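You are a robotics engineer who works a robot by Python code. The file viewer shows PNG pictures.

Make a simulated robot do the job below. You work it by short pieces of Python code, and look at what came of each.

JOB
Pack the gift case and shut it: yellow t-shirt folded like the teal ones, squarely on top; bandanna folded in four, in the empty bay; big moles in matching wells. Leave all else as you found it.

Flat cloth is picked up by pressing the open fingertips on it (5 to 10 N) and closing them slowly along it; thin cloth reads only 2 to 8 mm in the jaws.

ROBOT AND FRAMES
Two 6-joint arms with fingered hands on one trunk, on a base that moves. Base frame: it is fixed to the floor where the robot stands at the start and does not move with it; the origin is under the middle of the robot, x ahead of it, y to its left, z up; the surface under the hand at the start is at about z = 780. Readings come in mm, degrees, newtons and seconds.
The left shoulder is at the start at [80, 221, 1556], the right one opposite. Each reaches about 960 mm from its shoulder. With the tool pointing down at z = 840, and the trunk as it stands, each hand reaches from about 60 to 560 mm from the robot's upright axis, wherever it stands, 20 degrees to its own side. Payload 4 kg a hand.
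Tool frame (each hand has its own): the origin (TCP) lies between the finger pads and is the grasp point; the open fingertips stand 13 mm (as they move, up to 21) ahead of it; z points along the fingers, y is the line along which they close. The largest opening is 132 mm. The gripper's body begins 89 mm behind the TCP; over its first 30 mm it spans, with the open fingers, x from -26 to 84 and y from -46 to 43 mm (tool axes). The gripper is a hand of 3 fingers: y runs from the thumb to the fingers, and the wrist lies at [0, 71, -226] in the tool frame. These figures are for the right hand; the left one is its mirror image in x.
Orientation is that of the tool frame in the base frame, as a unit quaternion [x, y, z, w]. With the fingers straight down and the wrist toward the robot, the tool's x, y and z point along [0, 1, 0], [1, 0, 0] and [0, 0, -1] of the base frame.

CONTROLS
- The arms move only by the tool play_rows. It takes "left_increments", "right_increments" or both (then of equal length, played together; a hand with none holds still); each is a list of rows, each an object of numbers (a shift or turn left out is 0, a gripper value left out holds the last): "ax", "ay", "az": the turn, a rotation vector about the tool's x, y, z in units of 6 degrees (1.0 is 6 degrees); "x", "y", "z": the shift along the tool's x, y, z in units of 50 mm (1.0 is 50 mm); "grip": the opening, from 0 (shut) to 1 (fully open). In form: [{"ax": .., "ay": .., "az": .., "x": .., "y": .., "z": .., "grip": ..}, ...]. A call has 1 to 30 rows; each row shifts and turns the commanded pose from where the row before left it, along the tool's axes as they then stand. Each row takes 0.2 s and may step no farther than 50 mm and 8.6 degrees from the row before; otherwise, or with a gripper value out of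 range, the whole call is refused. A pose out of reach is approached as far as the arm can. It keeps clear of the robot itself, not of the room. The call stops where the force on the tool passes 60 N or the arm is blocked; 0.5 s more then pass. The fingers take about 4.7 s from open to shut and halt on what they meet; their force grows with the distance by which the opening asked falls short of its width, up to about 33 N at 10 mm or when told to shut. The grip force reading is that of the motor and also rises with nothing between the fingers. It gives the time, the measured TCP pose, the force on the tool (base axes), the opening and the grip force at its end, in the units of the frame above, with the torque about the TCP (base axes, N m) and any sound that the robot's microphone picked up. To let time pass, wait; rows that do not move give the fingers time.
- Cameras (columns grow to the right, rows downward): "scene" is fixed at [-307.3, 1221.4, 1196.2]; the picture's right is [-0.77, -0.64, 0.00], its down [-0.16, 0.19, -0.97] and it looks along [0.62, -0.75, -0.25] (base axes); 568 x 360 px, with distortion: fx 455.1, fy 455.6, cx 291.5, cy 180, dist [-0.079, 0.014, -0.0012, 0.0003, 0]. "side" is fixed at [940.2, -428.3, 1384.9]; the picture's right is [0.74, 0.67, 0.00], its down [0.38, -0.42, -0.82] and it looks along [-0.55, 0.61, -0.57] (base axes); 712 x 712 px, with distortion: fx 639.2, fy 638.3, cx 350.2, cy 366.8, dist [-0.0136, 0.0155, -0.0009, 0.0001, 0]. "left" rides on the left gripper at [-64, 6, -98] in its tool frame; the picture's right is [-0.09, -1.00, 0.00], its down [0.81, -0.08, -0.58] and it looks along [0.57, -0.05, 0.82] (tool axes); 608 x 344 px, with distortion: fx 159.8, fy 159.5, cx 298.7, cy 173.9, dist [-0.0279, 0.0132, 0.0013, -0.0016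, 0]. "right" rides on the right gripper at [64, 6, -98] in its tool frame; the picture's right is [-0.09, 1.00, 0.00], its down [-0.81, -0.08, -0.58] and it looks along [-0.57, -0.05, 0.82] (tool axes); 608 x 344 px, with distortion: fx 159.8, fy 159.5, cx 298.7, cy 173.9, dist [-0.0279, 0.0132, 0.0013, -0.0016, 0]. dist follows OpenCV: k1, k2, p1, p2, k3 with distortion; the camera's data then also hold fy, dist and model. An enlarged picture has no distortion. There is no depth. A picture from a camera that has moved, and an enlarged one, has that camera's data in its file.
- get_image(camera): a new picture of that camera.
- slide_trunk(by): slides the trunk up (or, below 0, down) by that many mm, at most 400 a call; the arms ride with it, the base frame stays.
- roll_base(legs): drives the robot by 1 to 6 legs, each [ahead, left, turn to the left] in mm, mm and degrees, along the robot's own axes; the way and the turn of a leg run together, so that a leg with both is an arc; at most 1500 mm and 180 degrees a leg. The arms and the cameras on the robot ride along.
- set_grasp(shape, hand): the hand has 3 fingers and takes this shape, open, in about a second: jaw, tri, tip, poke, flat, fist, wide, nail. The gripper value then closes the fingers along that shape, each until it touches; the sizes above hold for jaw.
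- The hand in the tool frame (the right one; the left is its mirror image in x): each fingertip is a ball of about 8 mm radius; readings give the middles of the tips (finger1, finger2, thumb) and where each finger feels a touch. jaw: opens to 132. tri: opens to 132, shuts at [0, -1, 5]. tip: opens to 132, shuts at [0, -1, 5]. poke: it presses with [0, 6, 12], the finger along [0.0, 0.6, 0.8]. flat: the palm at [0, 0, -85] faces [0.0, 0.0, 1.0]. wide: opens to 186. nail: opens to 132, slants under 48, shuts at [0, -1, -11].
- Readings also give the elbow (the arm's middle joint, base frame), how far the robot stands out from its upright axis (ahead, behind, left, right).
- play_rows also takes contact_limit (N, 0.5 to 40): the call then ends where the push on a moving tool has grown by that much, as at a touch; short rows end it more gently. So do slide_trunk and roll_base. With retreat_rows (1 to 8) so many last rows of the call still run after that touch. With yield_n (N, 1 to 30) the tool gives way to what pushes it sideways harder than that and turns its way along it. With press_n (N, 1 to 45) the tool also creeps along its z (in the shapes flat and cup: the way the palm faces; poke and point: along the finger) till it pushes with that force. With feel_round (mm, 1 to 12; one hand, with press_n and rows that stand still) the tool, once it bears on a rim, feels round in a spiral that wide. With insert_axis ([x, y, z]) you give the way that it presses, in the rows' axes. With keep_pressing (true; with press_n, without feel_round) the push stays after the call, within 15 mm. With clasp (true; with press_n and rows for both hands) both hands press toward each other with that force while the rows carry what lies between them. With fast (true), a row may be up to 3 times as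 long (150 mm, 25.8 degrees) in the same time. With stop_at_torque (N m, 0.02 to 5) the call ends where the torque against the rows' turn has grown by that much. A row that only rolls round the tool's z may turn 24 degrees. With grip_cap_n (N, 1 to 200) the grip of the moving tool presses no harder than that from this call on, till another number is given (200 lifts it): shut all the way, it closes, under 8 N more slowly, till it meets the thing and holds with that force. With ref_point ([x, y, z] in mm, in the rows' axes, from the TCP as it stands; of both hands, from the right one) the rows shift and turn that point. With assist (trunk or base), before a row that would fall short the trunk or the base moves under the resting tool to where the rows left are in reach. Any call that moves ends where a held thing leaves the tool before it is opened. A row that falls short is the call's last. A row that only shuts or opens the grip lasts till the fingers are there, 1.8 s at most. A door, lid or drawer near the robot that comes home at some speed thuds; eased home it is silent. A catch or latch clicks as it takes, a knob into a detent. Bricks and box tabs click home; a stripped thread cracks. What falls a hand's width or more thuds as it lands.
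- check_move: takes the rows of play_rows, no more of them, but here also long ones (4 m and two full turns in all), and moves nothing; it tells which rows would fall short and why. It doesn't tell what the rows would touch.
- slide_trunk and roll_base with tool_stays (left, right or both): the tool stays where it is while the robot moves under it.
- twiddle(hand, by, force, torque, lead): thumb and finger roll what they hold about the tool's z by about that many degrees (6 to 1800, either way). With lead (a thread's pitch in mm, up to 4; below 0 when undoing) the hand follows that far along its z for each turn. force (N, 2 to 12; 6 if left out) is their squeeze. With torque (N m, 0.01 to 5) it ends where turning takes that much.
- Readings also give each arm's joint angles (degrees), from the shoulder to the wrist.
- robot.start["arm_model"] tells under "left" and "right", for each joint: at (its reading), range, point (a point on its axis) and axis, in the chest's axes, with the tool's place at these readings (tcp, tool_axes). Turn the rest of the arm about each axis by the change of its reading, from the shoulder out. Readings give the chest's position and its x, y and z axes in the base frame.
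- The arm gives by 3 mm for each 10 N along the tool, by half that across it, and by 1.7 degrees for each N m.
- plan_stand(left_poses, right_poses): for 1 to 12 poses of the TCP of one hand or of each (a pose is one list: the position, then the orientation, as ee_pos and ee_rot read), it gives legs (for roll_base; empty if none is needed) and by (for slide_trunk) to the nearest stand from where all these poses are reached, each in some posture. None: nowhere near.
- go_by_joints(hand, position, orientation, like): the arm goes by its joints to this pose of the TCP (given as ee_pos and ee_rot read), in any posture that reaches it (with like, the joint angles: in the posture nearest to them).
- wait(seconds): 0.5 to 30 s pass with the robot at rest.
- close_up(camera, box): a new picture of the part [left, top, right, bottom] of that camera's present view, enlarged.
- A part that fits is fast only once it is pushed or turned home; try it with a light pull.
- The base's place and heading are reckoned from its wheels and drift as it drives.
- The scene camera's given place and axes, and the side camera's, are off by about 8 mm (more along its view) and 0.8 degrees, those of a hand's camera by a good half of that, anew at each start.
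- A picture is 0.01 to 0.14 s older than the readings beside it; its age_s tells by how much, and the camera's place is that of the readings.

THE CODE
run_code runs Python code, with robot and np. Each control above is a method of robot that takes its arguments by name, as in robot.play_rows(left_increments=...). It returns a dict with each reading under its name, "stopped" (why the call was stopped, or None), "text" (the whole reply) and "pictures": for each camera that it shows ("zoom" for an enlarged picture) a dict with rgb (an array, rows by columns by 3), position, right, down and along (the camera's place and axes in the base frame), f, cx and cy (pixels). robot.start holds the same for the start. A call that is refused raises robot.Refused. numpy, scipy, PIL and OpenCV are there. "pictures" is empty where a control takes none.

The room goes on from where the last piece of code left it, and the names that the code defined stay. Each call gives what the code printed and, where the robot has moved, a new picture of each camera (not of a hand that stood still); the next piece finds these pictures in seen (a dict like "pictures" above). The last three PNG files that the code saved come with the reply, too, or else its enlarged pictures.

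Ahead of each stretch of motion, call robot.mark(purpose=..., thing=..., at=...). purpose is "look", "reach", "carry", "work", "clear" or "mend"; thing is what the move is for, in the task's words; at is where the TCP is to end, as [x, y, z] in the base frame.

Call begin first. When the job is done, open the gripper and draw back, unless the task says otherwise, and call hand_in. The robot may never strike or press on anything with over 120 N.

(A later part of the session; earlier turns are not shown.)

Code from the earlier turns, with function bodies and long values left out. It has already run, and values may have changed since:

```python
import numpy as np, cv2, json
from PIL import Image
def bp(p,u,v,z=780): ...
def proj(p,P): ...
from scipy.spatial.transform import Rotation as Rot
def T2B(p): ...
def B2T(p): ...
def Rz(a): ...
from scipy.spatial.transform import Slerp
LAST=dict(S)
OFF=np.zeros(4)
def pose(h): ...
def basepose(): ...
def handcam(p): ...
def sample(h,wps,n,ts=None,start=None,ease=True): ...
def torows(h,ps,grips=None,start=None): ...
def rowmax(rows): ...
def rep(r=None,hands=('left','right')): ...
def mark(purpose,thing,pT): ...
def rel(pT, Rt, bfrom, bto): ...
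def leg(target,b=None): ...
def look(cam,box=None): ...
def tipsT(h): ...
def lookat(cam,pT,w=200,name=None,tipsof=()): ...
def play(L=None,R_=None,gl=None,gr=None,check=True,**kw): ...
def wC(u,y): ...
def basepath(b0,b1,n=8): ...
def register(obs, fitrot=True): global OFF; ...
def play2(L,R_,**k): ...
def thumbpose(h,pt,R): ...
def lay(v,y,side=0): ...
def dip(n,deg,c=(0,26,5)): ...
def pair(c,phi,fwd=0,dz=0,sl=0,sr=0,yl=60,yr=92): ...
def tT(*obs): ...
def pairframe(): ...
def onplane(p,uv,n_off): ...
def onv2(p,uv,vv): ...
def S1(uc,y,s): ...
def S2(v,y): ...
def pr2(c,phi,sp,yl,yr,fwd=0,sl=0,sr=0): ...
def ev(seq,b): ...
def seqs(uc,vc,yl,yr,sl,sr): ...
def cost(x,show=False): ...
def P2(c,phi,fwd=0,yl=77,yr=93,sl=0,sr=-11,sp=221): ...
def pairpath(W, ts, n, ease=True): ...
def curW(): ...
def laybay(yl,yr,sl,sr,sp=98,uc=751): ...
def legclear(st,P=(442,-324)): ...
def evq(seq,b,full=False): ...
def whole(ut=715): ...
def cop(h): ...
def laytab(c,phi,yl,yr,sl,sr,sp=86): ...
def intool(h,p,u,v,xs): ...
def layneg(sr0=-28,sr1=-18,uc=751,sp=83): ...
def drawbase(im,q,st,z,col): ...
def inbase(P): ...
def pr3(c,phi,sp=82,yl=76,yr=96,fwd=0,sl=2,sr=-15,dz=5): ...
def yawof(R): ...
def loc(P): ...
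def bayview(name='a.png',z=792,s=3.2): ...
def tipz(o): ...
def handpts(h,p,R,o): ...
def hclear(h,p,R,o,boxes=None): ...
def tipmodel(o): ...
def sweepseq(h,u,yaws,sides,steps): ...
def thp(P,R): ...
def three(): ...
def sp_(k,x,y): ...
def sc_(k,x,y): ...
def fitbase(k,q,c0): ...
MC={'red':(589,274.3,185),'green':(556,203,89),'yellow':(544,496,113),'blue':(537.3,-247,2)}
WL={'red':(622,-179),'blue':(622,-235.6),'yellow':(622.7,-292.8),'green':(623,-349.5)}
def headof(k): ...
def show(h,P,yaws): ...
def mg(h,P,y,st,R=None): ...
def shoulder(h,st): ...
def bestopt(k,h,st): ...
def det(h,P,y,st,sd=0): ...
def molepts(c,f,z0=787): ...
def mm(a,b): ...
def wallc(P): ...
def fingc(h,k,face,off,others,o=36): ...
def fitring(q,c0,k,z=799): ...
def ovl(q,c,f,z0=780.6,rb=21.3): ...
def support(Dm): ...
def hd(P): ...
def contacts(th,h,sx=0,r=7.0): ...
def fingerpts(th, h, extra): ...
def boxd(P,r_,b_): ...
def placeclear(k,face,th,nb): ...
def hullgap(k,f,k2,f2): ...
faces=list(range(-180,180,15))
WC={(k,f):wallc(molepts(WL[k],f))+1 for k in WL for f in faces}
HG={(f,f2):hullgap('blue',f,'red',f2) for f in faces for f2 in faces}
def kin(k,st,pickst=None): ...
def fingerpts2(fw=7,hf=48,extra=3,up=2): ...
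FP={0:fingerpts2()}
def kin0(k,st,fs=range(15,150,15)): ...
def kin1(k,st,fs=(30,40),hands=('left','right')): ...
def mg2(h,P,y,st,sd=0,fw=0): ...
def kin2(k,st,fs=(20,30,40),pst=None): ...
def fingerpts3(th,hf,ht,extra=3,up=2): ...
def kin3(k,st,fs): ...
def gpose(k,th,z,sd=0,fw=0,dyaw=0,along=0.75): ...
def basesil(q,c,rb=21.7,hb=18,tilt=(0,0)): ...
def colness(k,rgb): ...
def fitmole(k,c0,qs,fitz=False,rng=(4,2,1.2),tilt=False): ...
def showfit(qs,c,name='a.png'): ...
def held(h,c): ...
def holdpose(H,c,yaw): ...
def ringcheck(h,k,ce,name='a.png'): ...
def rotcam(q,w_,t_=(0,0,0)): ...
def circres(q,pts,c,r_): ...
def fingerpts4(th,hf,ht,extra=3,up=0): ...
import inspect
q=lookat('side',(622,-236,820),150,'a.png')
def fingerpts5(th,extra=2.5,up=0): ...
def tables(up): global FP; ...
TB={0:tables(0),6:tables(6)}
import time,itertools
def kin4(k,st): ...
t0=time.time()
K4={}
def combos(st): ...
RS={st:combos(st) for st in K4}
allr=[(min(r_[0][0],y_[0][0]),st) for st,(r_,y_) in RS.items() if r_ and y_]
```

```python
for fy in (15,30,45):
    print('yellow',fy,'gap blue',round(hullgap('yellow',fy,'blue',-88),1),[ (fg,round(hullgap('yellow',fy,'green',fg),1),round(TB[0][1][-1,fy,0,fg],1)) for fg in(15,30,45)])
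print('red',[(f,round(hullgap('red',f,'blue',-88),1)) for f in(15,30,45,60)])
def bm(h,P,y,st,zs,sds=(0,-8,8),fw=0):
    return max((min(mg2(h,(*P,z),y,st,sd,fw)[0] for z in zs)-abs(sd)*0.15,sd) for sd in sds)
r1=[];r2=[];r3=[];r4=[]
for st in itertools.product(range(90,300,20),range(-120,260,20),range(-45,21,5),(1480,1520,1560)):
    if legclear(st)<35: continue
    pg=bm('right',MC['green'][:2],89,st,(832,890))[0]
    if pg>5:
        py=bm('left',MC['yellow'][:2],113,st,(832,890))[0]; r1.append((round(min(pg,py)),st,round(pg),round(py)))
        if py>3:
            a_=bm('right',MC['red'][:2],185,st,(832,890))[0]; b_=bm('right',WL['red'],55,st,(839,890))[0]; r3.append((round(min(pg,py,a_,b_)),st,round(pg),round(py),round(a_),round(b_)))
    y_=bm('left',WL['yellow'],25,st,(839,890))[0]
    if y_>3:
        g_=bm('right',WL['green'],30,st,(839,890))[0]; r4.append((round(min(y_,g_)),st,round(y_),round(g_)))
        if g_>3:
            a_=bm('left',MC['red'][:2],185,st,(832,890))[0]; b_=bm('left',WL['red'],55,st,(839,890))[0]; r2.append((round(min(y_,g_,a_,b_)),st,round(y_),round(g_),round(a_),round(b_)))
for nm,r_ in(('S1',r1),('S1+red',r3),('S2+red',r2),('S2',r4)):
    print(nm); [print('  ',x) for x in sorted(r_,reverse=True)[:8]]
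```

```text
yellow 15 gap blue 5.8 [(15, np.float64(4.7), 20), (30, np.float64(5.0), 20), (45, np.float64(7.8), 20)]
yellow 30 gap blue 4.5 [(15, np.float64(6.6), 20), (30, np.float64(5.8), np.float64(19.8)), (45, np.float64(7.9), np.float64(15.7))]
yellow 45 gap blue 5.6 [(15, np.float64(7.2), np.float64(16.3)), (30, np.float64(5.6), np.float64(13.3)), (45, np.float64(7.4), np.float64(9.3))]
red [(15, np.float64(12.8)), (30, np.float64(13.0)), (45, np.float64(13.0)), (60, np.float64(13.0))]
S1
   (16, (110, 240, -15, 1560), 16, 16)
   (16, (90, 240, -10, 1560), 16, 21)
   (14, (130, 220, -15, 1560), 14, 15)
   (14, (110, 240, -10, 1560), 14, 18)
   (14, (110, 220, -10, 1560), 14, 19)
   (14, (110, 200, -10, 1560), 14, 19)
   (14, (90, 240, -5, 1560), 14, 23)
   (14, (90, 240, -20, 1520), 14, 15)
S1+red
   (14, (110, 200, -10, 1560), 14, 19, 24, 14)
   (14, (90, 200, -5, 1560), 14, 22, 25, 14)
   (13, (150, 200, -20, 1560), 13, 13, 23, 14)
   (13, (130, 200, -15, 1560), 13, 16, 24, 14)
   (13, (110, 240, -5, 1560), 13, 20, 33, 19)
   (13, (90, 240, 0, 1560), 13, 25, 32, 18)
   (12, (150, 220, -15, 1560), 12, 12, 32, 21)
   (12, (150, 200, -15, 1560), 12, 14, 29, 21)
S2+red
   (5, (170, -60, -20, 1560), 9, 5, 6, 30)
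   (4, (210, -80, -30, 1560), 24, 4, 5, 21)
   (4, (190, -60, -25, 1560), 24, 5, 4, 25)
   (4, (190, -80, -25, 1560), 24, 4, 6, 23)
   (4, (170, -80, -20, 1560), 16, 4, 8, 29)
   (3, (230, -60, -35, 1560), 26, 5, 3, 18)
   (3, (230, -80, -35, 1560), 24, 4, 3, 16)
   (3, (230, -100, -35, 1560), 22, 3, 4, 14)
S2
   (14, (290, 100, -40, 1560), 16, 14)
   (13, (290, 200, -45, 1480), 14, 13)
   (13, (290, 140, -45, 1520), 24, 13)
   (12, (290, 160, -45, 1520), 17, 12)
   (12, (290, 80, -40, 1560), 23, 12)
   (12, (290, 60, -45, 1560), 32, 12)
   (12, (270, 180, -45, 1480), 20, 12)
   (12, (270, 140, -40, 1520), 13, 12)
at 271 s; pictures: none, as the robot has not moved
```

```python
for nm,r_ in(('S1+red',r3),('S2',r4)):
    print(nm); [print('  ',x) for x in [x for x in sorted(r_,reverse=True) if x[1][3]==1520][:8]]
for st in [(130,200,-15,1560),(110,200,-12,1560),(110,220,-15,1520),(130,220,-15,1540)]:
    print(st)
    for nm,h,P,y,zs in(('red pick','right',MC['red'][:2],185,(832,890)),('red place','right',WL['red'],55,(839,915)),('green pick','right',MC['green'][:2],89,(832,900)),('green place','right',WL['green'],30,(839,915)),('yellow pick','left',MC['yellow'][:2],113,(832,900))):
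        print('   ',nm,[(sd,[int(mg2(h,(*P,z),y,st,sd,0)[0]) for z in zs]) for sd in(-8,0,8)])
```

```text
S1+red
   (11, (130, 200, -25, 1520), 11, 11, 26, 12)
   (11, (110, 220, -20, 1520), 11, 12, 27, 11)
   (11, (110, 200, -20, 1520), 11, 14, 26, 13)
   (11, (90, 220, -15, 1520), 11, 16, 27, 11)
   (11, (90, 200, -15, 1520), 11, 17, 26, 13)
   (10, (130, 240, -20, 1520), 10, 11, 29, 19)
   (10, (130, 180, -25, 1520), 10, 11, 22, 13)
   (10, (110, 240, -15, 1520), 10, 15, 29, 19)
S2
   (13, (290, 140, -45, 1520), 24, 13)
   (12, (290, 160, -45, 1520), 17, 12)
   (12, (270, 140, -40, 1520), 13, 12)
   (12, (250, 120, -40, 1520), 17, 12)
   (11, (290, 140, -40, 1520), 16, 11)
   (11, (290, 120, -45, 1520), 30, 11)
   (11, (270, 120, -45, 1520), 28, 11)
   (10, (270, 120, -40, 1520), 21, 10)
(130, 200, -15, 1560)
    red pick [(-8, [24, 36]), (0, [19, 38]), (8, [10, 32])]
    red place [(-8, [15, 19]), (0, [-2, 16]), (8, [-99, 15])]
    green pick [(-8, [14, 13]), (0, [0, 11]), (8, [-99, 10])]
    green place [(-8, [-99, 2]), (0, [-99, -99]), (8, [-99, -99])]
    yellow pick [(-8, [11, 8]), (0, [15, 12]), (8, [20, 15])]
(110, 200, -12, 1560)
    red pick [(-8, [23, 35]), (0, [17, 36]), (8, [7, 30])]
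    red place [(-8, [11, 19]), (0, [-99, 17]), (8, [-99, 16])]
    green pick [(-8, [11, 13]), (0, [-7, 12]), (8, [-99, 12])]
    green place [(-8, [-99, -9]), (0, [-99, -99]), (8, [-99, -99])]
    yellow pick [(-8, [14, 11]), (0, [18, 15]), (8, [23, 18])]
(110, 220, -15, 1520)
    red pick [(-8, [33, 28]), (0, [32, 31]), (8, [25, 33])]
    red place [(-8, [21, 16]), (0, [8, 13]), (8, [-99, 12])]
    green pick [(-8, [20, 9]), (0, [19, 6]), (8, [3, 5])]
    green place [(-8, [-99, 2]), (0, [-99, -99]), (8, [-99, -99])]
    yellow pick [(-8, [10, 8]), (0, [14, 12]), (8, [19, 13])]
(130, 220, -15, 1540)
    red pick [(-8, [34, 31]), (0, [30, 34]), (8, [24, 37])]
    red place [(-8, [22, 17]), (0, [9, 15]), (8, [-99, 13])]
    green pick [(-8, [21, 10]), (0, [18, 7]), (8, [3, 6])]
    green place [(-8, [-99, 6]), (0, [-99, -99]), (8, [-99, -99])]
    yellow pick [(-8, [8, 5]), (0, [12, 10]), (8, [17, 15])]
at 271 s; pictures: none, as the robot has not moved
```

```python
b0=basepose(); S1=(110,210,-19,b0[3])
pR,RR=pose('right'); pL,RL=pose('left')
gR=gpose('red',0,832,-6,0,0,0.5); gL=gpose('yellow',0,832,4,0,0,0.5)
rR=rel(gR[0]+[0,0,62],gR[1],b0,S1); rL=rel(gL[0]+[-15,0,75],gL[1],b0,S1)
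print(np.round(rR[0]),yawof(rR[1]),np.round(rL[0]),yawof(rL[1]))
Rp=[(pR,RR)]*2+sample('right',[(pR+[0,0,16],RR),(pR+[3,2,38],RR),((pR+rR[0])/2+[0,0,28],Slerp([0,1],Rot.from_matrix([RR,rR[1]]))(0.5).as_matrix()),rR],18,ts=[0.18,0.33,0.68,1])
Lp=[(pL,RL)]*5+sample('left',[rL],15)
print(evq(list(zip(Lp,Rp)),b0,True)); print(rowmax(torows('right',Rp)),rowmax(torows('left',Lp)))
print([hclear('right',p,R,44) for p,R in Rp[::2]]); print([hclear('left',p,R,46) for p,R in Lp[::3]])
print('leg',leg(S1),[round(legclear(s_)) for s_ in basepath(b0,S1)])
for s_ in basepath(b0,S1): 
    a_=rel(*rR,s_,b0); b_=rel(*rL,s_,b0); print(np.round(a_[0]),np.round(b_[0]),hclear('right',*a_,44),hclear('left',*b_,46))
print('left hand max u',max((p[0]+r_,p[1],p[2]) for p,r_ in handpts('left',*rL,46)))
```

```text
[ 745. -120.  894.] 163.55997557636317 [771. 109. 907.] 91.55997557636319
[(7, 24, 139), (7, 24, 139), (7, 24, 139), (7, 23, 140), (7, 23, 141), (7, 22, 146), (8, 21, 152), (8, 19, 158), (8, 21, 164), (9, 24, 167), (9, 28, 166), (10, 32, 160), (10, 36, 154), (10, 37, 151), (11, 37, 150), (11, 37, 148), (11, 38, 147), (11, 39, 143), (11, 34, 139), (11, 29, 136)]
(np.float64(19.2), np.float64(7.2)) (np.float64(6.5), np.float64(1.8))
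[(16.6, 'front'), (17.2, 'front'), (20.6, 'front'), (30.7, 'front'), (44.6, 'front'), (58.7, 'front'), (48.0, 'shirt'), (36.4, 'shirt'), (31.3, 'shirt'), (30.5, 'shirt')]
[(39.6, 'shirt'), (39.6, 'shirt'), (39.8, 'shirt'), (40.4, 'shirt'), (41.0, 'shirt'), (41.5, 'shirt'), (42.2, 'shirt')]
leg [-252.6, 104.6, 21.44] [76, 101, 124, 145, 166, 190, 216, 244, 273]
[ 745. -120.  894.] [771. 109. 907.] (28.7, 'shirt') (42.7, 'shirt')
[733. -68. 894.] [749. 162. 907.] (27.8, 'shirt') (71.0, 'shirt')
[719. -17. 894.] [725. 214. 907.] (27.8, 'shirt') (113.7, 'lwall')
[703.  34. 894.] [698. 265. 907.] (27.8, 'shirt') (157.1, 'lwall')
[685.  84. 894.] [669. 314. 907.] (28.6, 'shirt') (199.9, 'lwall')
[664. 133. 894.] [637. 362. 907.] (57.4, 'shirt') (242.1, 'lwall')
[641. 181. 894.] [603. 409. 907.] (95.9, 'lwall') (284.6, 'lwall')
[615. 228. 894.] [567. 453. 907.] (136.3, 'lwall') (327.1, 'front')
[588. 274. 894.] [529. 497. 907.] (167.7, 'shirt') (369.6, 'lwall')
left hand max u (np.float64(875.8941163148777), np.float64(117.02097347304678), np.float64(1013.4832583495901))
at 271 s; pictures: none, as the robot has not moved
```

```python
mark('clear','blue mole',rR[0])
gr=[36,41]+[41,41,41,41,42,43,44,45,46,47,48,48,48,48,48,48,48,48]
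r=play(Lp,Rp,gl=48,gr=gr)
q=lookat('side',(622,-260,815),260,'a.png')
q=lookat('scene',(912,-152,1096),420,'b.png')
```

```text
t 276.0 stopped None {}
left T [771.2 109.1 906.4] y [-0.03  1.   -0.  ] z [-0.07 -0.01 -1.  ] F [0.0, -0.9, -0.1] open 47.6 gf 0.2 tips [[-12.8, 31.8, 6.3], [11.6, 32.2, 4.3], [-0.3, -32.8, 4.3]] {}
right T [ 744.  -119.8  893.3] y [-0.96  0.29  0.  ] z [ 0.03  0.1  -0.99] F [-0.3, -0.5, -0.6] open 47.2 gf 0.1 tips [[13.0, 32.4, 6.5], [-12.1, 31.6, 5.0], [-0.2, -33.7, 4.5]] {}
["left joints allow a turn about the tool's z of: [20.0, -80.0]", "right joints allow a turn about the tool's z of: [110.0, -20.0]"]
at 276 s; pictures: scene, right, left, side, a.png, b.png
```

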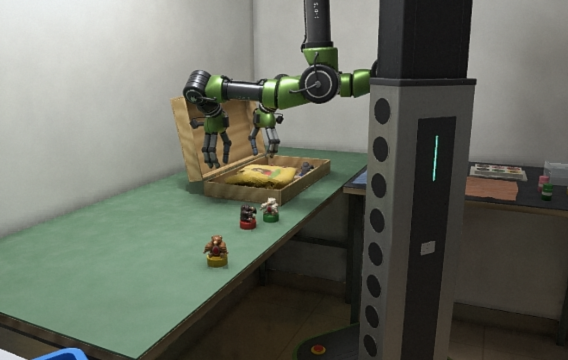

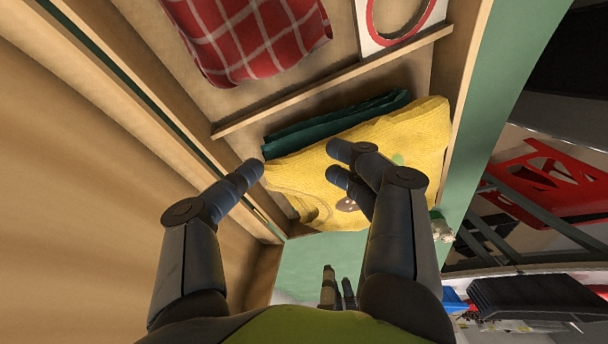

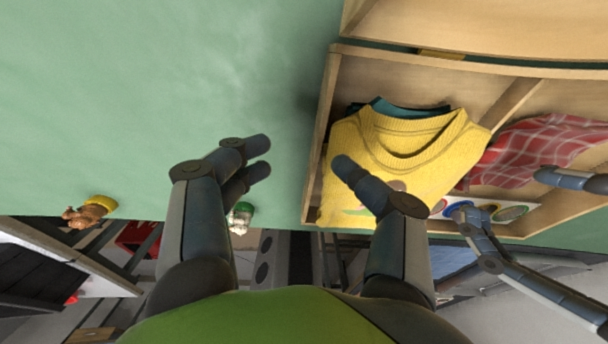

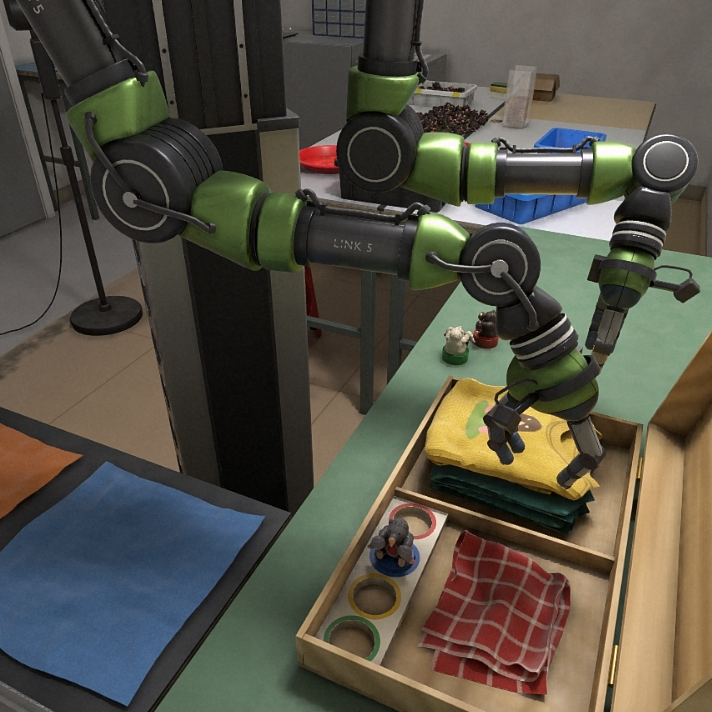

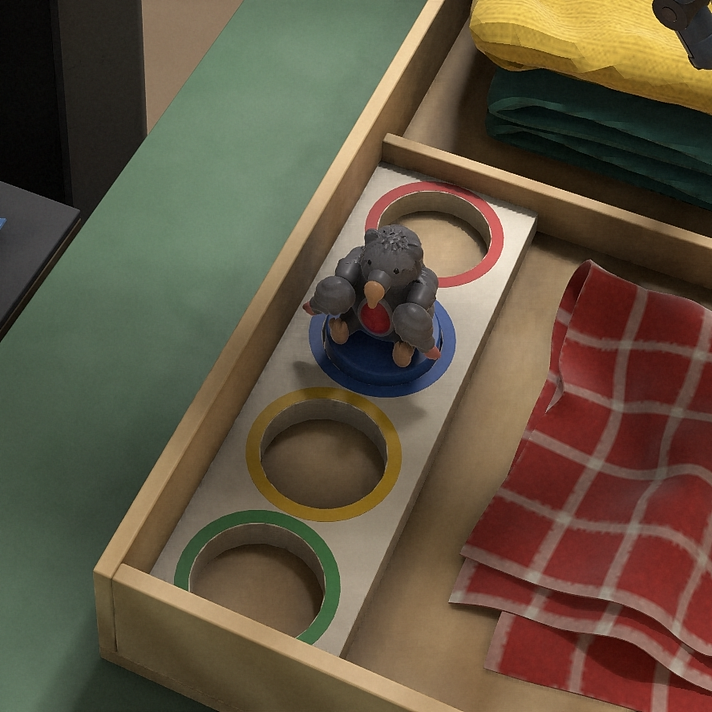

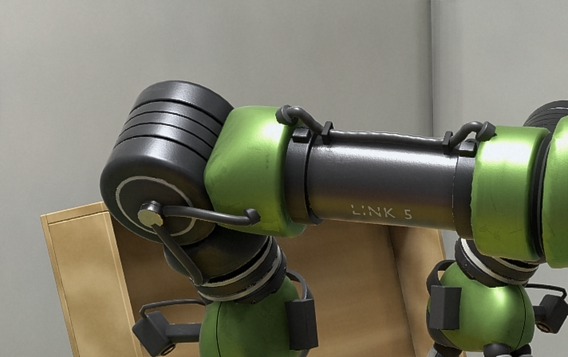

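```python
p=look('side')
for nm,uv in(('stand near edge',(140,322)),('stand',(105,316)),('leg1',(367,412)),('leg2',(395,385))): print(nm,np.round(B2T(bp(p,*uv,0))))
print({k:v for k,v in LAST.items() if 'stands' in k})
mark('reach','red mole',gR[0]+[0,0,62])
r=robot.roll_base(legs=[leg(S1)]); rep(r); print(basepose())
```

```text
stand near edge [-1042.  1072.     0.]
stand [-1215.  1049.     0.]
leg1 [ 88. 913.   0.]
leg2 [ 117. 1102.    0.]
{'stands out': [500.0, 290.0, 530.0, 320.0]}
t 278.8 stopped None {}
left T [526.3 495.2 906.9] y [-0.39  0.92 -0.  ] z [-0.06 -0.03 -1.  ] F [0.2, -0.2, -0.1] open 47.6 gf 0.1 tips [[-12.8, 31.8, 6.3], [11.6, 32.2, 4.3], [-0.3, -32.8, 4.3]] {}
right T [584.3 272.7 892.7] y [-1.   -0.08  0.  ] z [-0.01  0.1  -0.99] F [-1.3, 0.3, 0.0] open 47.2 gf 0.1 tips [[13.0, 32.4, 6.5], [-12.1, 31.6, 5.0], [-0.2, -33.7, 4.5]] {}
(np.float64(105.14795549188229), np.float64(214.69250626894097), np.float64(-18.740024423636818), 1520.5)
at 279 s; pictures: scene, right, left, side
```

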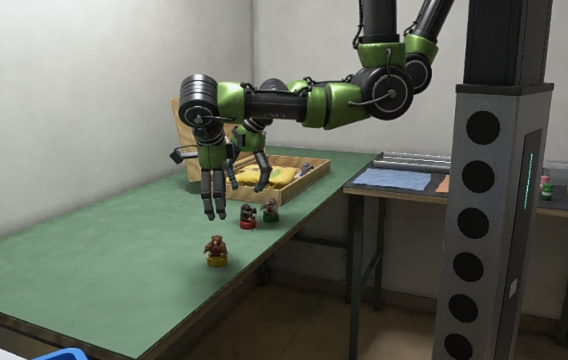

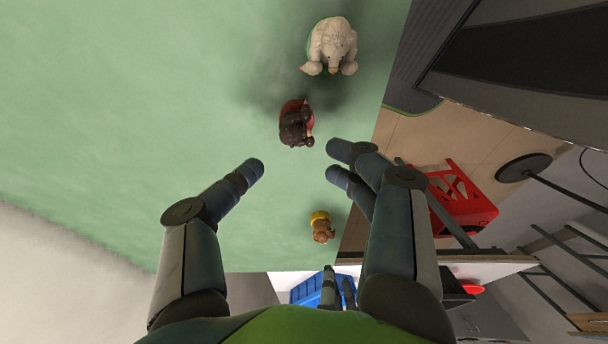

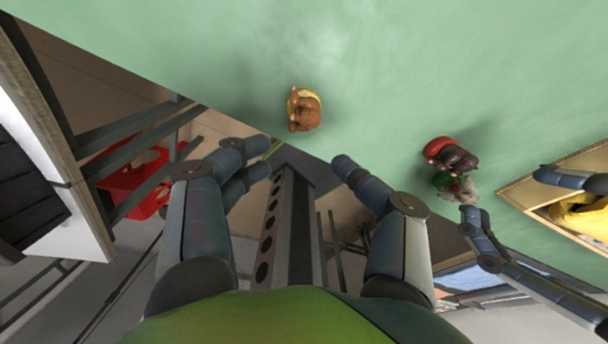

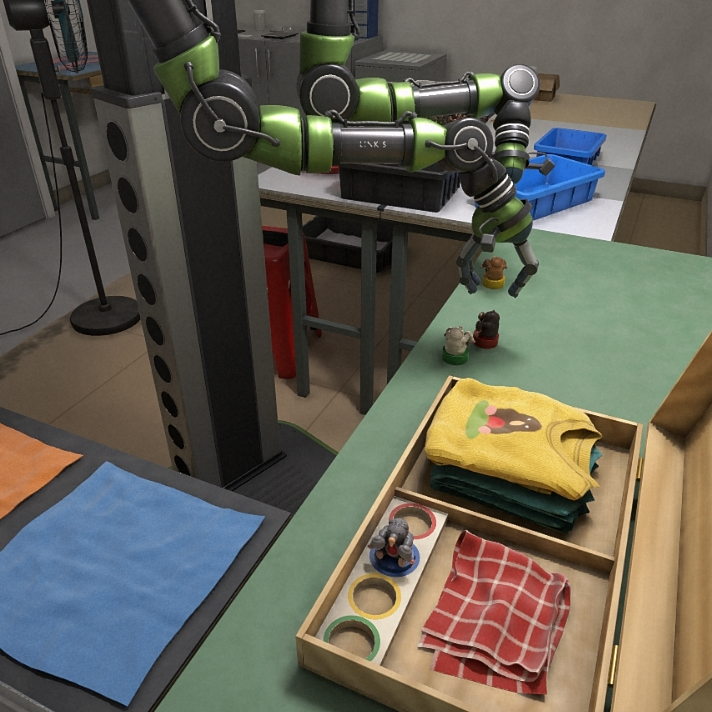

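```python
A1=lookat('side',(586,273,880),200,'a.png',tipsof=('right',)); A2=lookat('scene',(586,273,870),220,'b.png',tipsof=('right',)); A3=lookat('scene',(530,495,870),200,'c.png',tipsof=('left',))
for A in(A1,A2,A3):
    print([[np.round(proj(A,T2B(T))[0]).tolist() for T in tipsT(h)] for h in('right','left')])
Image.fromarray(A2['im']).resize((1136,int(A2['im'].shape[0]*2)),Image.BICUBIC).save('b.png');Image.fromarray(A3['im']).resize((1136,int(A3['im'].shape[0]*2)),Image.BICUBIC).save('c.png')
```

```text
[[[233.0, 343.0], [256.0, 293.0], [480.0, 350.0]], [[389.0, -53.0], [318.0, -64.0], [382.0, 14.0]]]
[[[380.0, 143.0], [353.0, 149.0], [210.0, 128.0]], [[60.0, 329.0], [139.0, 318.0], [131.0, 254.0]]]
[[[527.0, -31.0], [504.0, -26.0], [377.0, -44.0]], [[245.0, 133.0], [315.0, 123.0], [307.0, 67.0]]]
at 279 s; pictures: a.png, b.png, c.png
```

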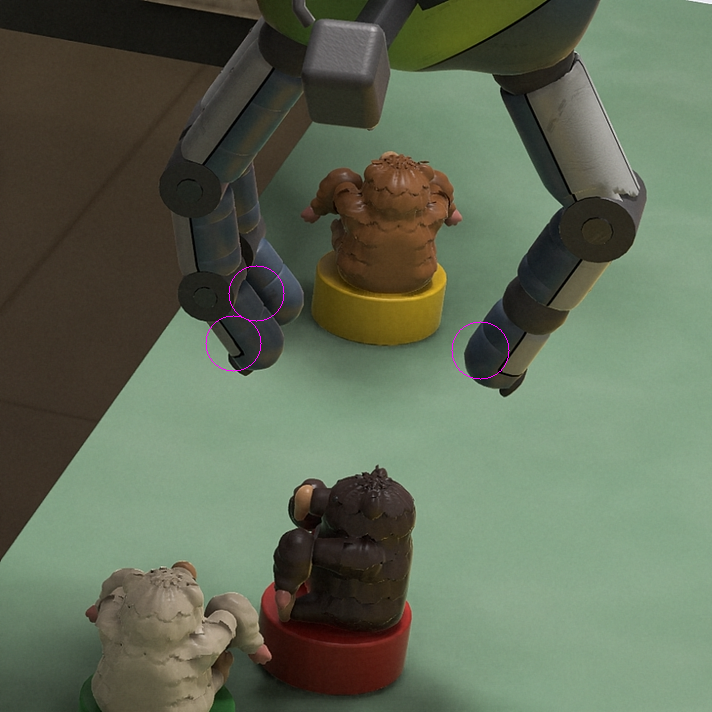

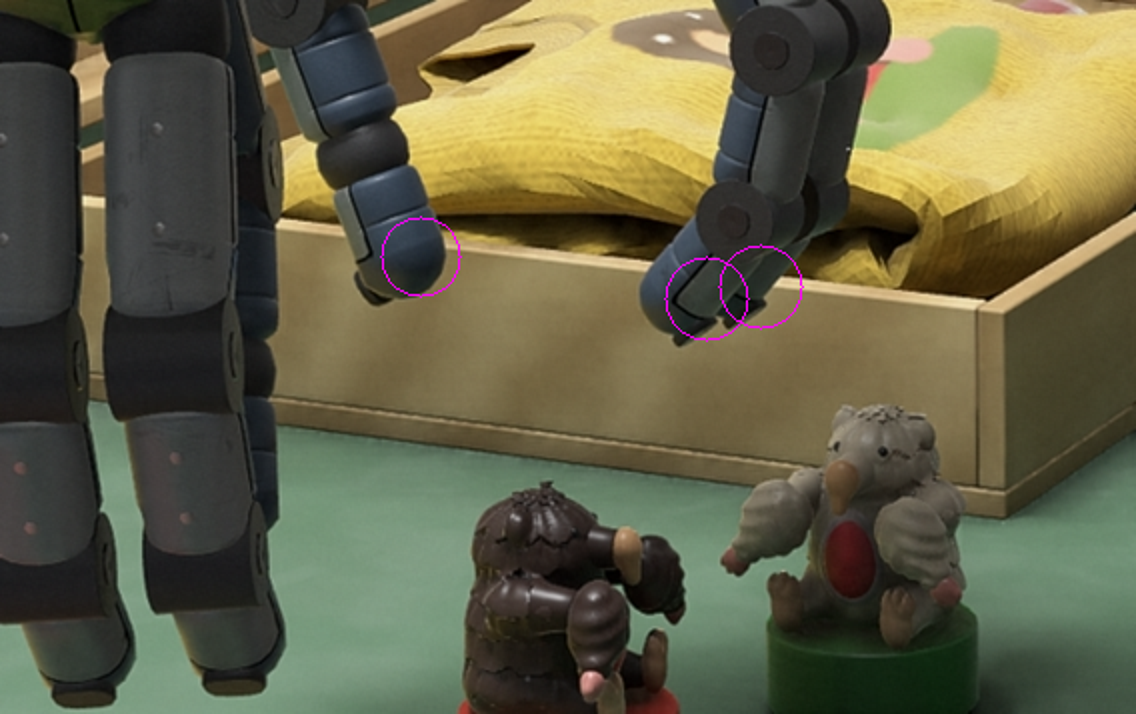

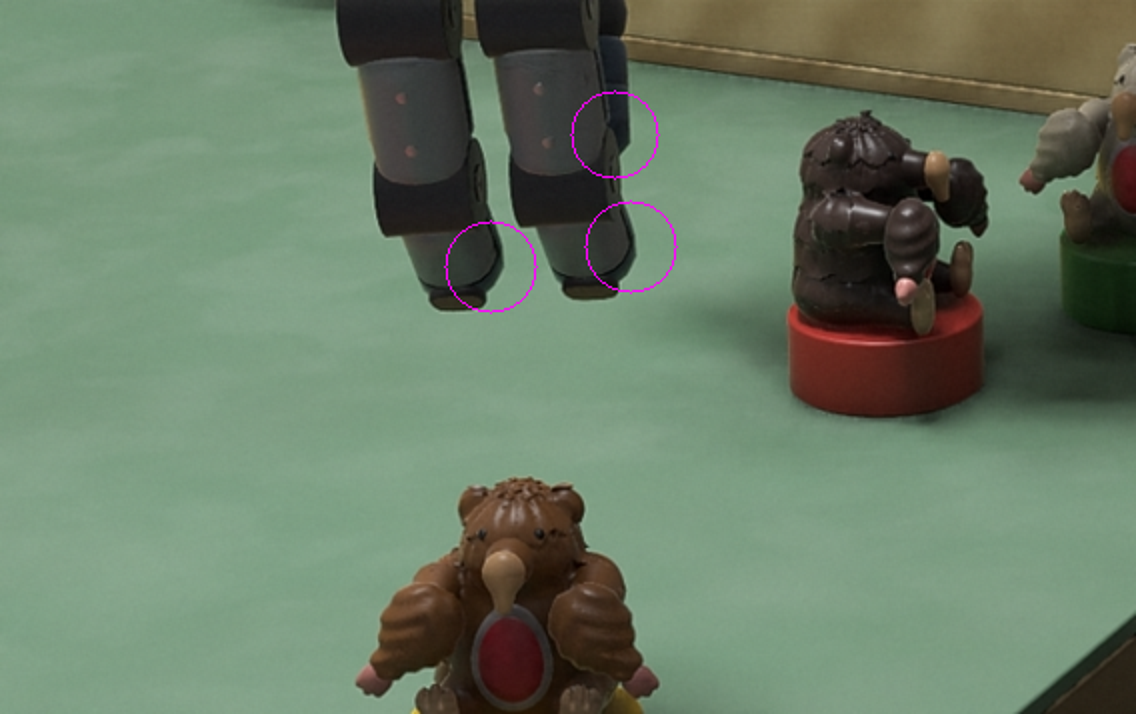

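```python
register([(A1,(233,343),(256,343)),(A1,(256,293),(277,297)),(A1,(480,350),(492,350)),(A2,(210,128),(203,129)),(A2,(353,149),(340,148)),(A3,(245,133),(229,131)),(A3,(315,123),(296,125))],fitrot=False)
rep(); print(basepose())
ims=[]
for k in('red','green','yellow'):
    c0=np.array([*MC[k][:2],780.6]); qs=[lookat('side',c0+[0,0,25],120),lookat('scene',c0+[0,0,25],150)]
    c,_,e=fitmole(k,c0,qs,rng=(3,1.5,1)); print(k,'fixed cams',c,e)
    qh=lookat('left' if k=='yellow' else 'right',c0+[0,0,30],130)
    ims.append(np.hstack([cv2.resize(ovl(q_,c[:2],MC[k][2]),(int(q_['rgb'].shape[1]*360/q_['rgb'].shape[0]),360)) for q_ in qs+[qh]]))
Image.fromarray(np.vstack(ims)).save('a.png')
```

```text
OFF [-7.89  2.4   0.   -0.04] res [-1.4  0.2 -0.9 -1.   1.9  0.2 -2.3 -0.5 -0.1  0.3  0.5  0.6  1.5 -0.8
 -0.1]
left T [531.1 496.9 906.9] y [-0.39  0.92 -0.  ] z [-0.06 -0.03 -1.  ] F [0.2, -0.2, -0.1] open 47.6 gf 0.1 tips [[-12.8, 31.8, 6.3], [11.6, 32.2, 4.3], [-0.3, -32.8, 4.3]] {}
right T [589.1 274.4 892.7] y [-1.   -0.08  0.  ] z [-0.01  0.1  -0.99] F [-1.3, 0.3, 0.0] open 47.2 gf 0.1 tips [[13.0, 32.4, 6.5], [-12.1, 31.6, 5.0], [-0.2, -33.7, 4.5]] {}
(np.float64(109.93504049953519), np.float64(216.36050329699776), np.float64(-18.740993562801638), 1520.5)
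red fixed cams [588.4 274.1 780.6] 0.24
green fixed cams [555.7 203.4 780.6] 0.23
yellow fixed cams [543.9 496.  780.6] 0.1
at 279 s; pictures: a.png
```

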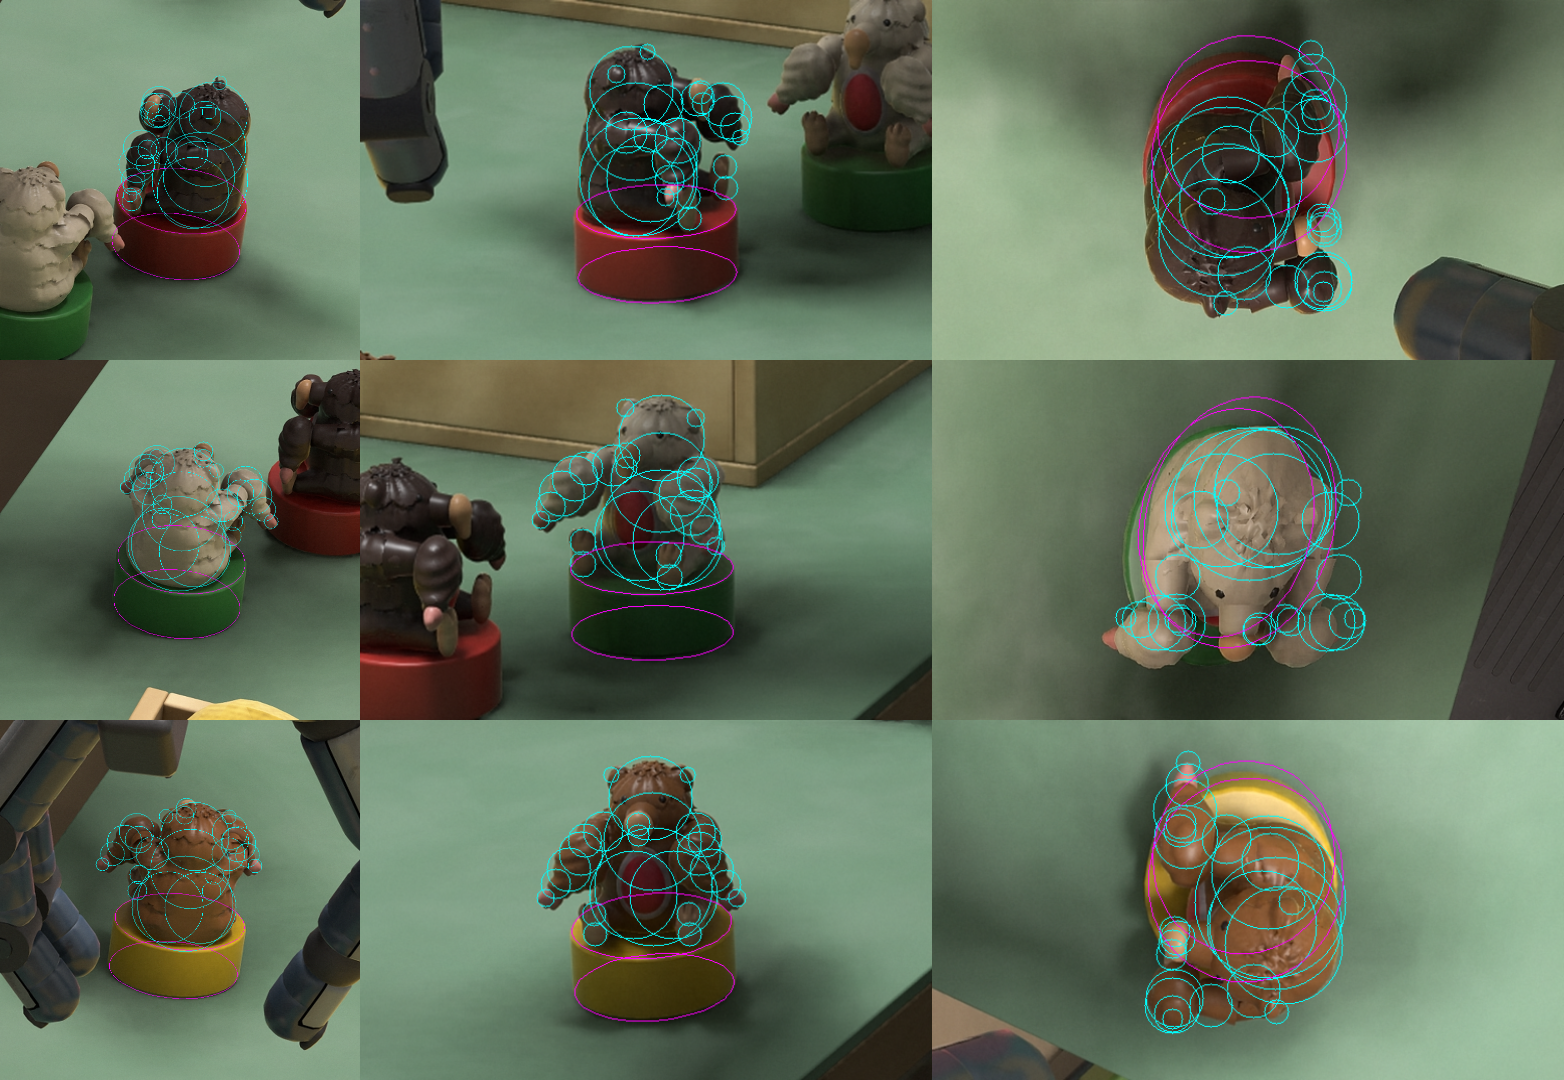

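```python
a=lookat('right',pose('right')[0]+[0,0,-15],150,tipsof=('right',)); b=lookat('left',pose('left')[0]+[0,0,-15],150,tipsof=('left',))
Image.fromarray(np.vstack([cv2.resize(a['im'],None,fx=2,fy=2,interpolation=cv2.INTER_CUBIC),cv2.resize(b['im'],(a['im'].shape[1]*2,int(b['im'].shape[0]*2*a['im'].shape[1]/b['im'].shape[1])),interpolation=cv2.INTER_CUBIC)])).save('a.png')
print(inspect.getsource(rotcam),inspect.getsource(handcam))
```

```text
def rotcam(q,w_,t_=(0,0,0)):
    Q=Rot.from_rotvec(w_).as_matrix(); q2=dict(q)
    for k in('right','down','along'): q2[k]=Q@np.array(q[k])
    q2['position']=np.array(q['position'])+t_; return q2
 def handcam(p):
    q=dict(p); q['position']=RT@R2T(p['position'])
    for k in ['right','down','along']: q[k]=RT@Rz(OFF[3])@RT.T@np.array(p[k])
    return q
at 279 s; pictures: a.png
```

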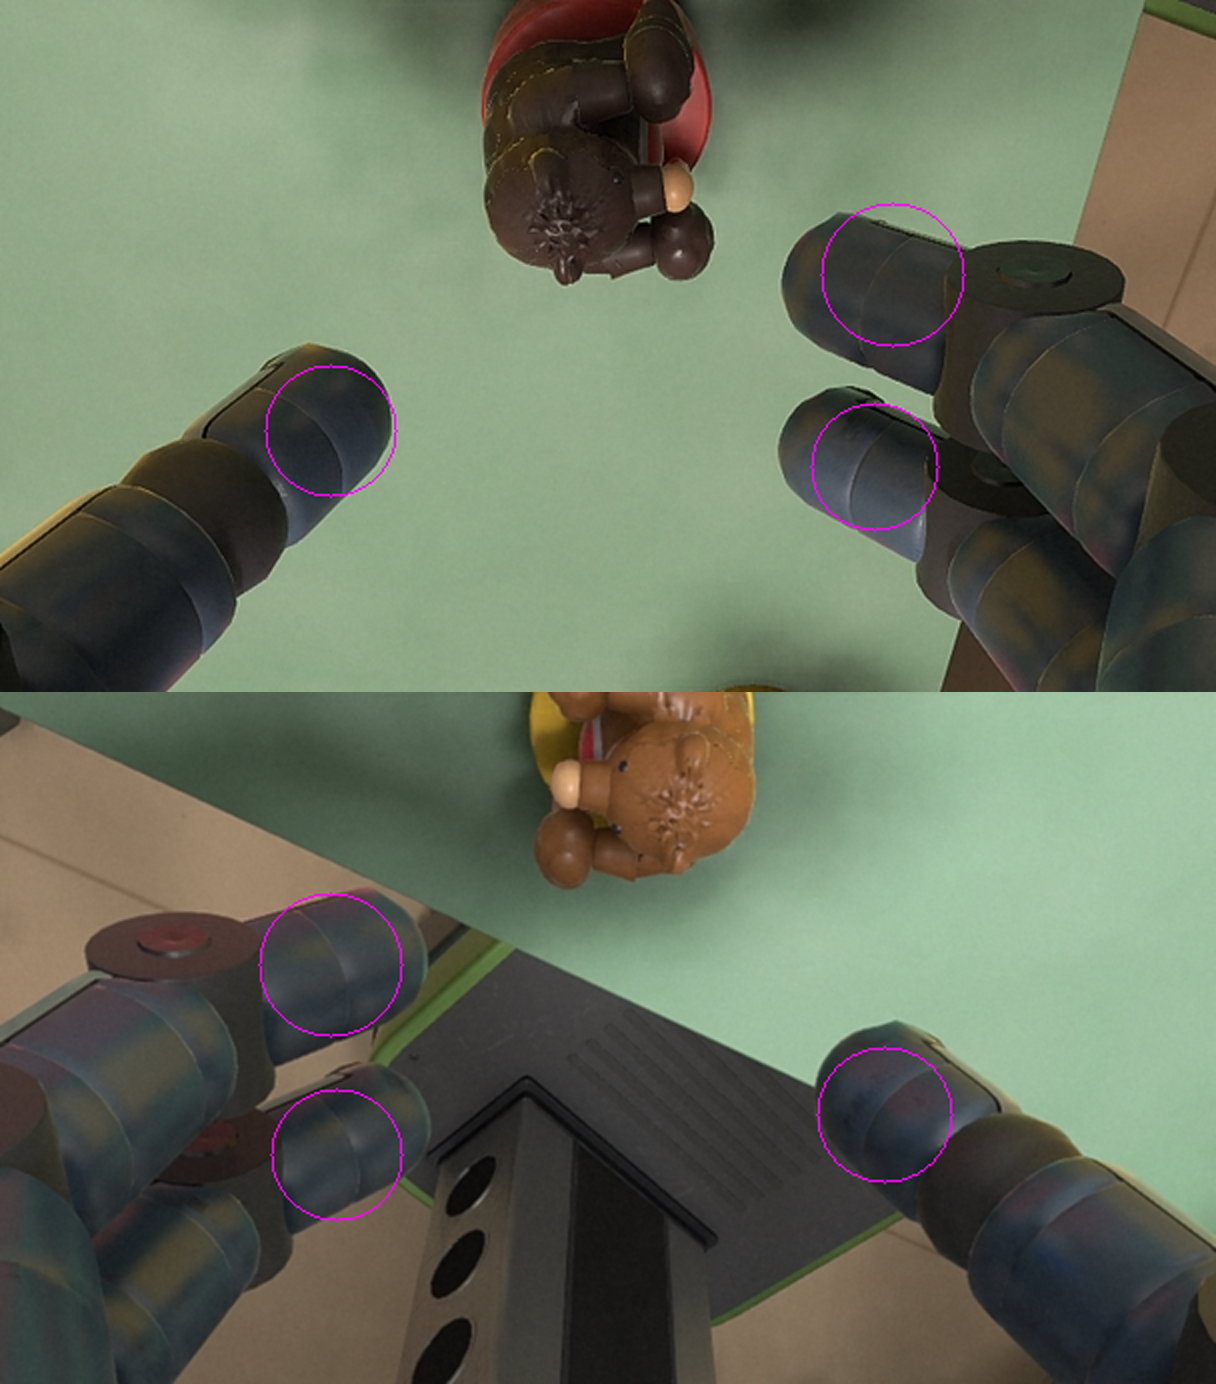

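```python
OFF[1]-=1.5
gR=gpose('red',0,831.5,-6,0,0,0.5); p0,_=pose('right'); print(np.round(gR[0],1),np.round(p0,1))
mark('reach','red mole',gR[0])
r=play(None,sample('right',[(gR[0]+[0,0,30],gR[1]),gR],10,ts=[0.45,1]),gr=47,contact_limit=4)
a=lookat('right',(*MC['red'][:2],826),120); b=lookat('side',(*MC['red'][:2],822),130); c=lookat('scene',(*MC['red'][:2],822),170)
Image.fromarray(np.vstack([cv2.resize(a['rgb'],(1200,int(a['rgb'].shape[0]*1200/a['rgb'].shape[1])),interpolation=cv2.INTER_CUBIC),np.hstack([cv2.resize(b['rgb'],(470,470)),cv2.resize(c['rgb'],(730,470))])])).save('a.png')
```

```text
[587.8 273.7 831.5] [589.1 272.9 892.7]
t 281.7 stopped None {}
right T [587.4 274.5 832.3] y [-1.   -0.09  0.  ] z [-0.01  0.1  -1.  ] F [-0.6, -0.2, -0.2] open 46.2 gf 0.1 tips [[12.4, 30.6, 5.5], [-12.1, 31.6, 5.0], [0.2, -32.1, 4.5]] {}
["right joints allow a turn about the tool's z of: [70.0, -20.0]"]
at 282 s; pictures: scene, right, side, a.png
```

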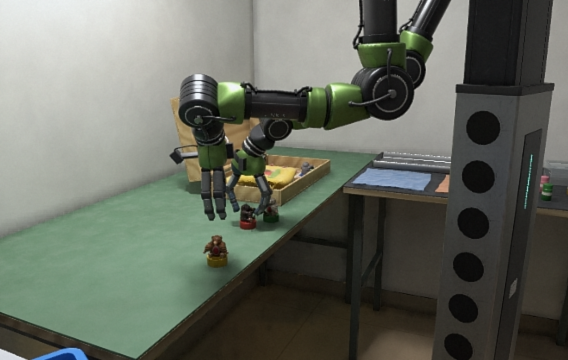

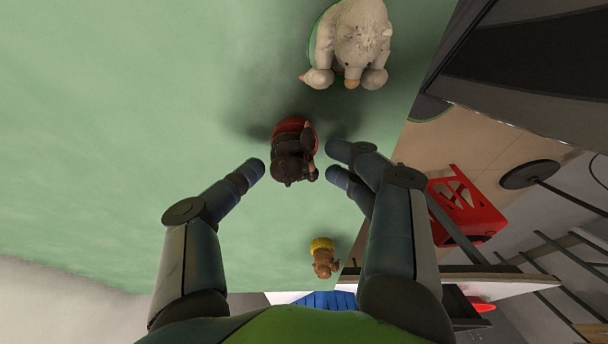

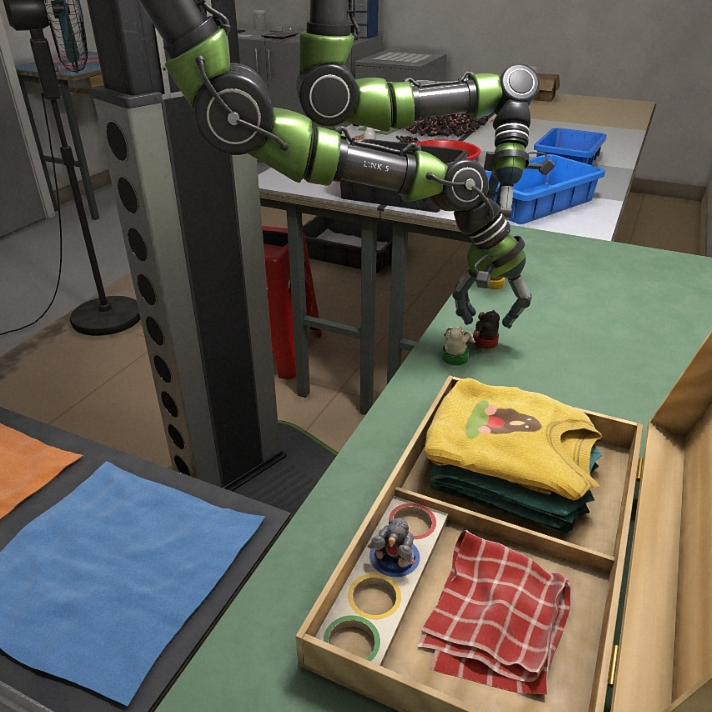

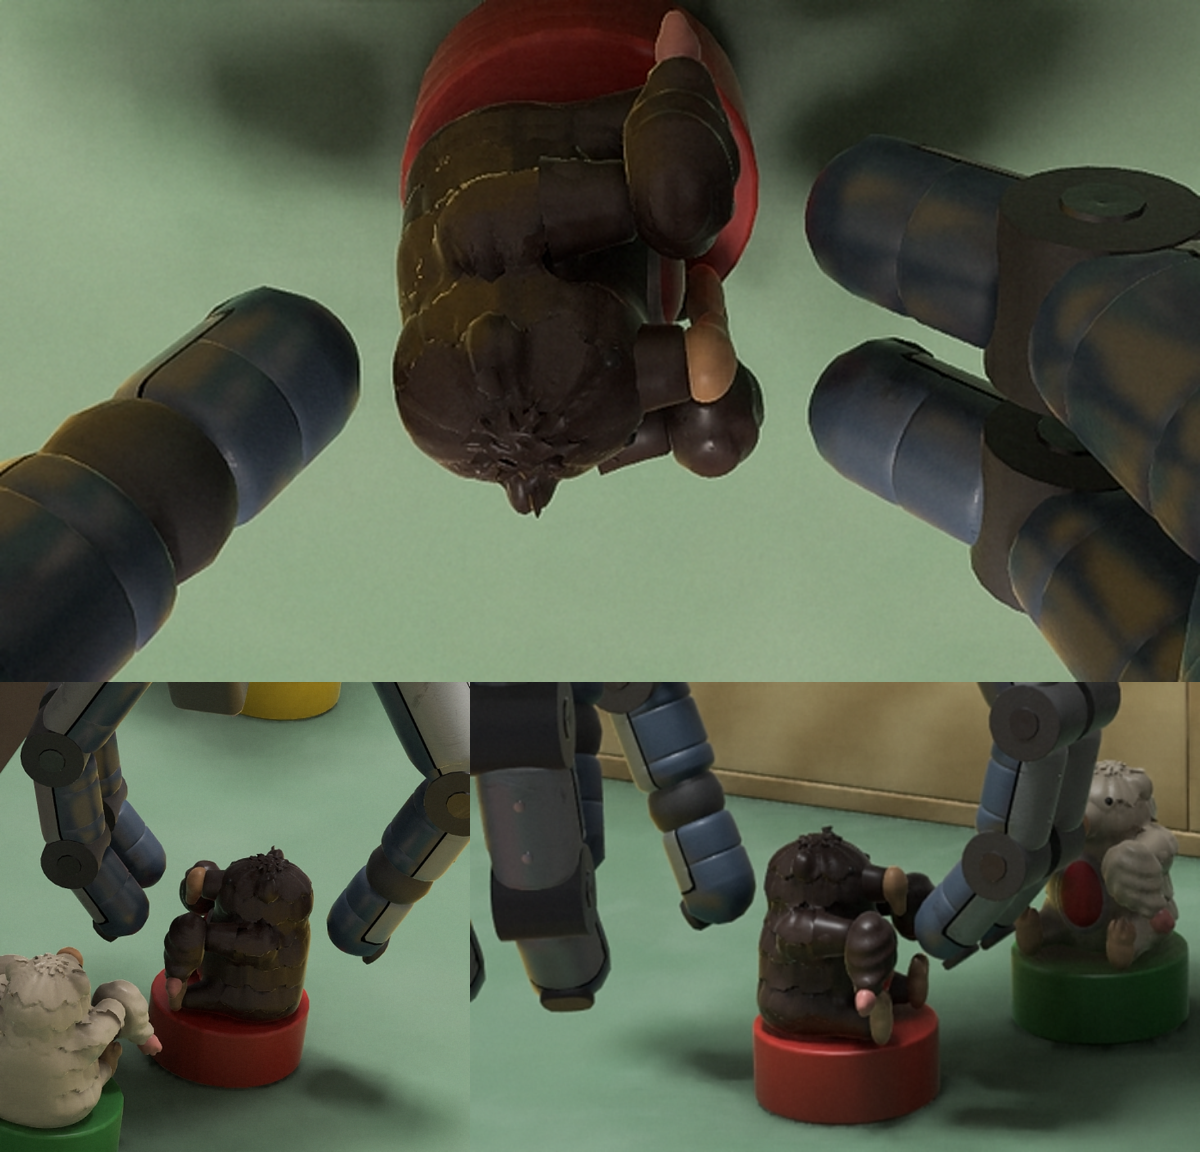

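```python
mark('reach','red mole',pose('right')[0])
r=robot.play_rows(right_increments=[dict(grip=g_/132) for g_ in(41,37,33,28,20,0)],grip_cap_n=14); rep(r,['right'])
print([l for l in r['text'].split('\n') if 'touch' in l])
c0=np.array([*MC['red'][:2],780.6]); qs=[lookat('side',c0+[0,0,35],130),lookat('scene',c0+[0,0,35],170)]
cr,_,e=fitmole('red',c0,qs,rng=(3,1.5,1)); print(cr,e)
a=lookat('right',(*MC['red'][:2],826),120)
Image.fromarray(np.vstack([cv2.resize(a['rgb'],(1200,int(a['rgb'].shape[0]*1200/a['rgb'].shape[1])),interpolation=cv2.INTER_CUBIC),np.hstack([cv2.resize(qs[0]['rgb'],(470,470)),cv2.resize(qs[1]['rgb'],(730,470))])])).save('a.png')
```

```text
t 283.7 stopped None {}
right T [587.8 273.9 832.3] y [-1.   -0.09  0.01] z [-0.01  0.1  -0.99] F [-1.1, 0.6, 2.2] open 33.2 gf 14.4 tips [[11.6, 23.0, 5.6], [-12.1, 24.3, 5.1], [0.3, -22.9, 2.6]] {'right_touch': [[11.0, 18.0, 6.1], [-11.3, 19.0, 7.3], [-1.3, -16.7, 3.8]]}
['right_touch: [[11.0, 18.0, 6.1], [-11.3, 19.0, 7.3], [-1.3, -16.7, 3.8]]']
[587.6 274.2 780.6] 0.35
at 284 s; pictures: scene, right, side, a.png
```

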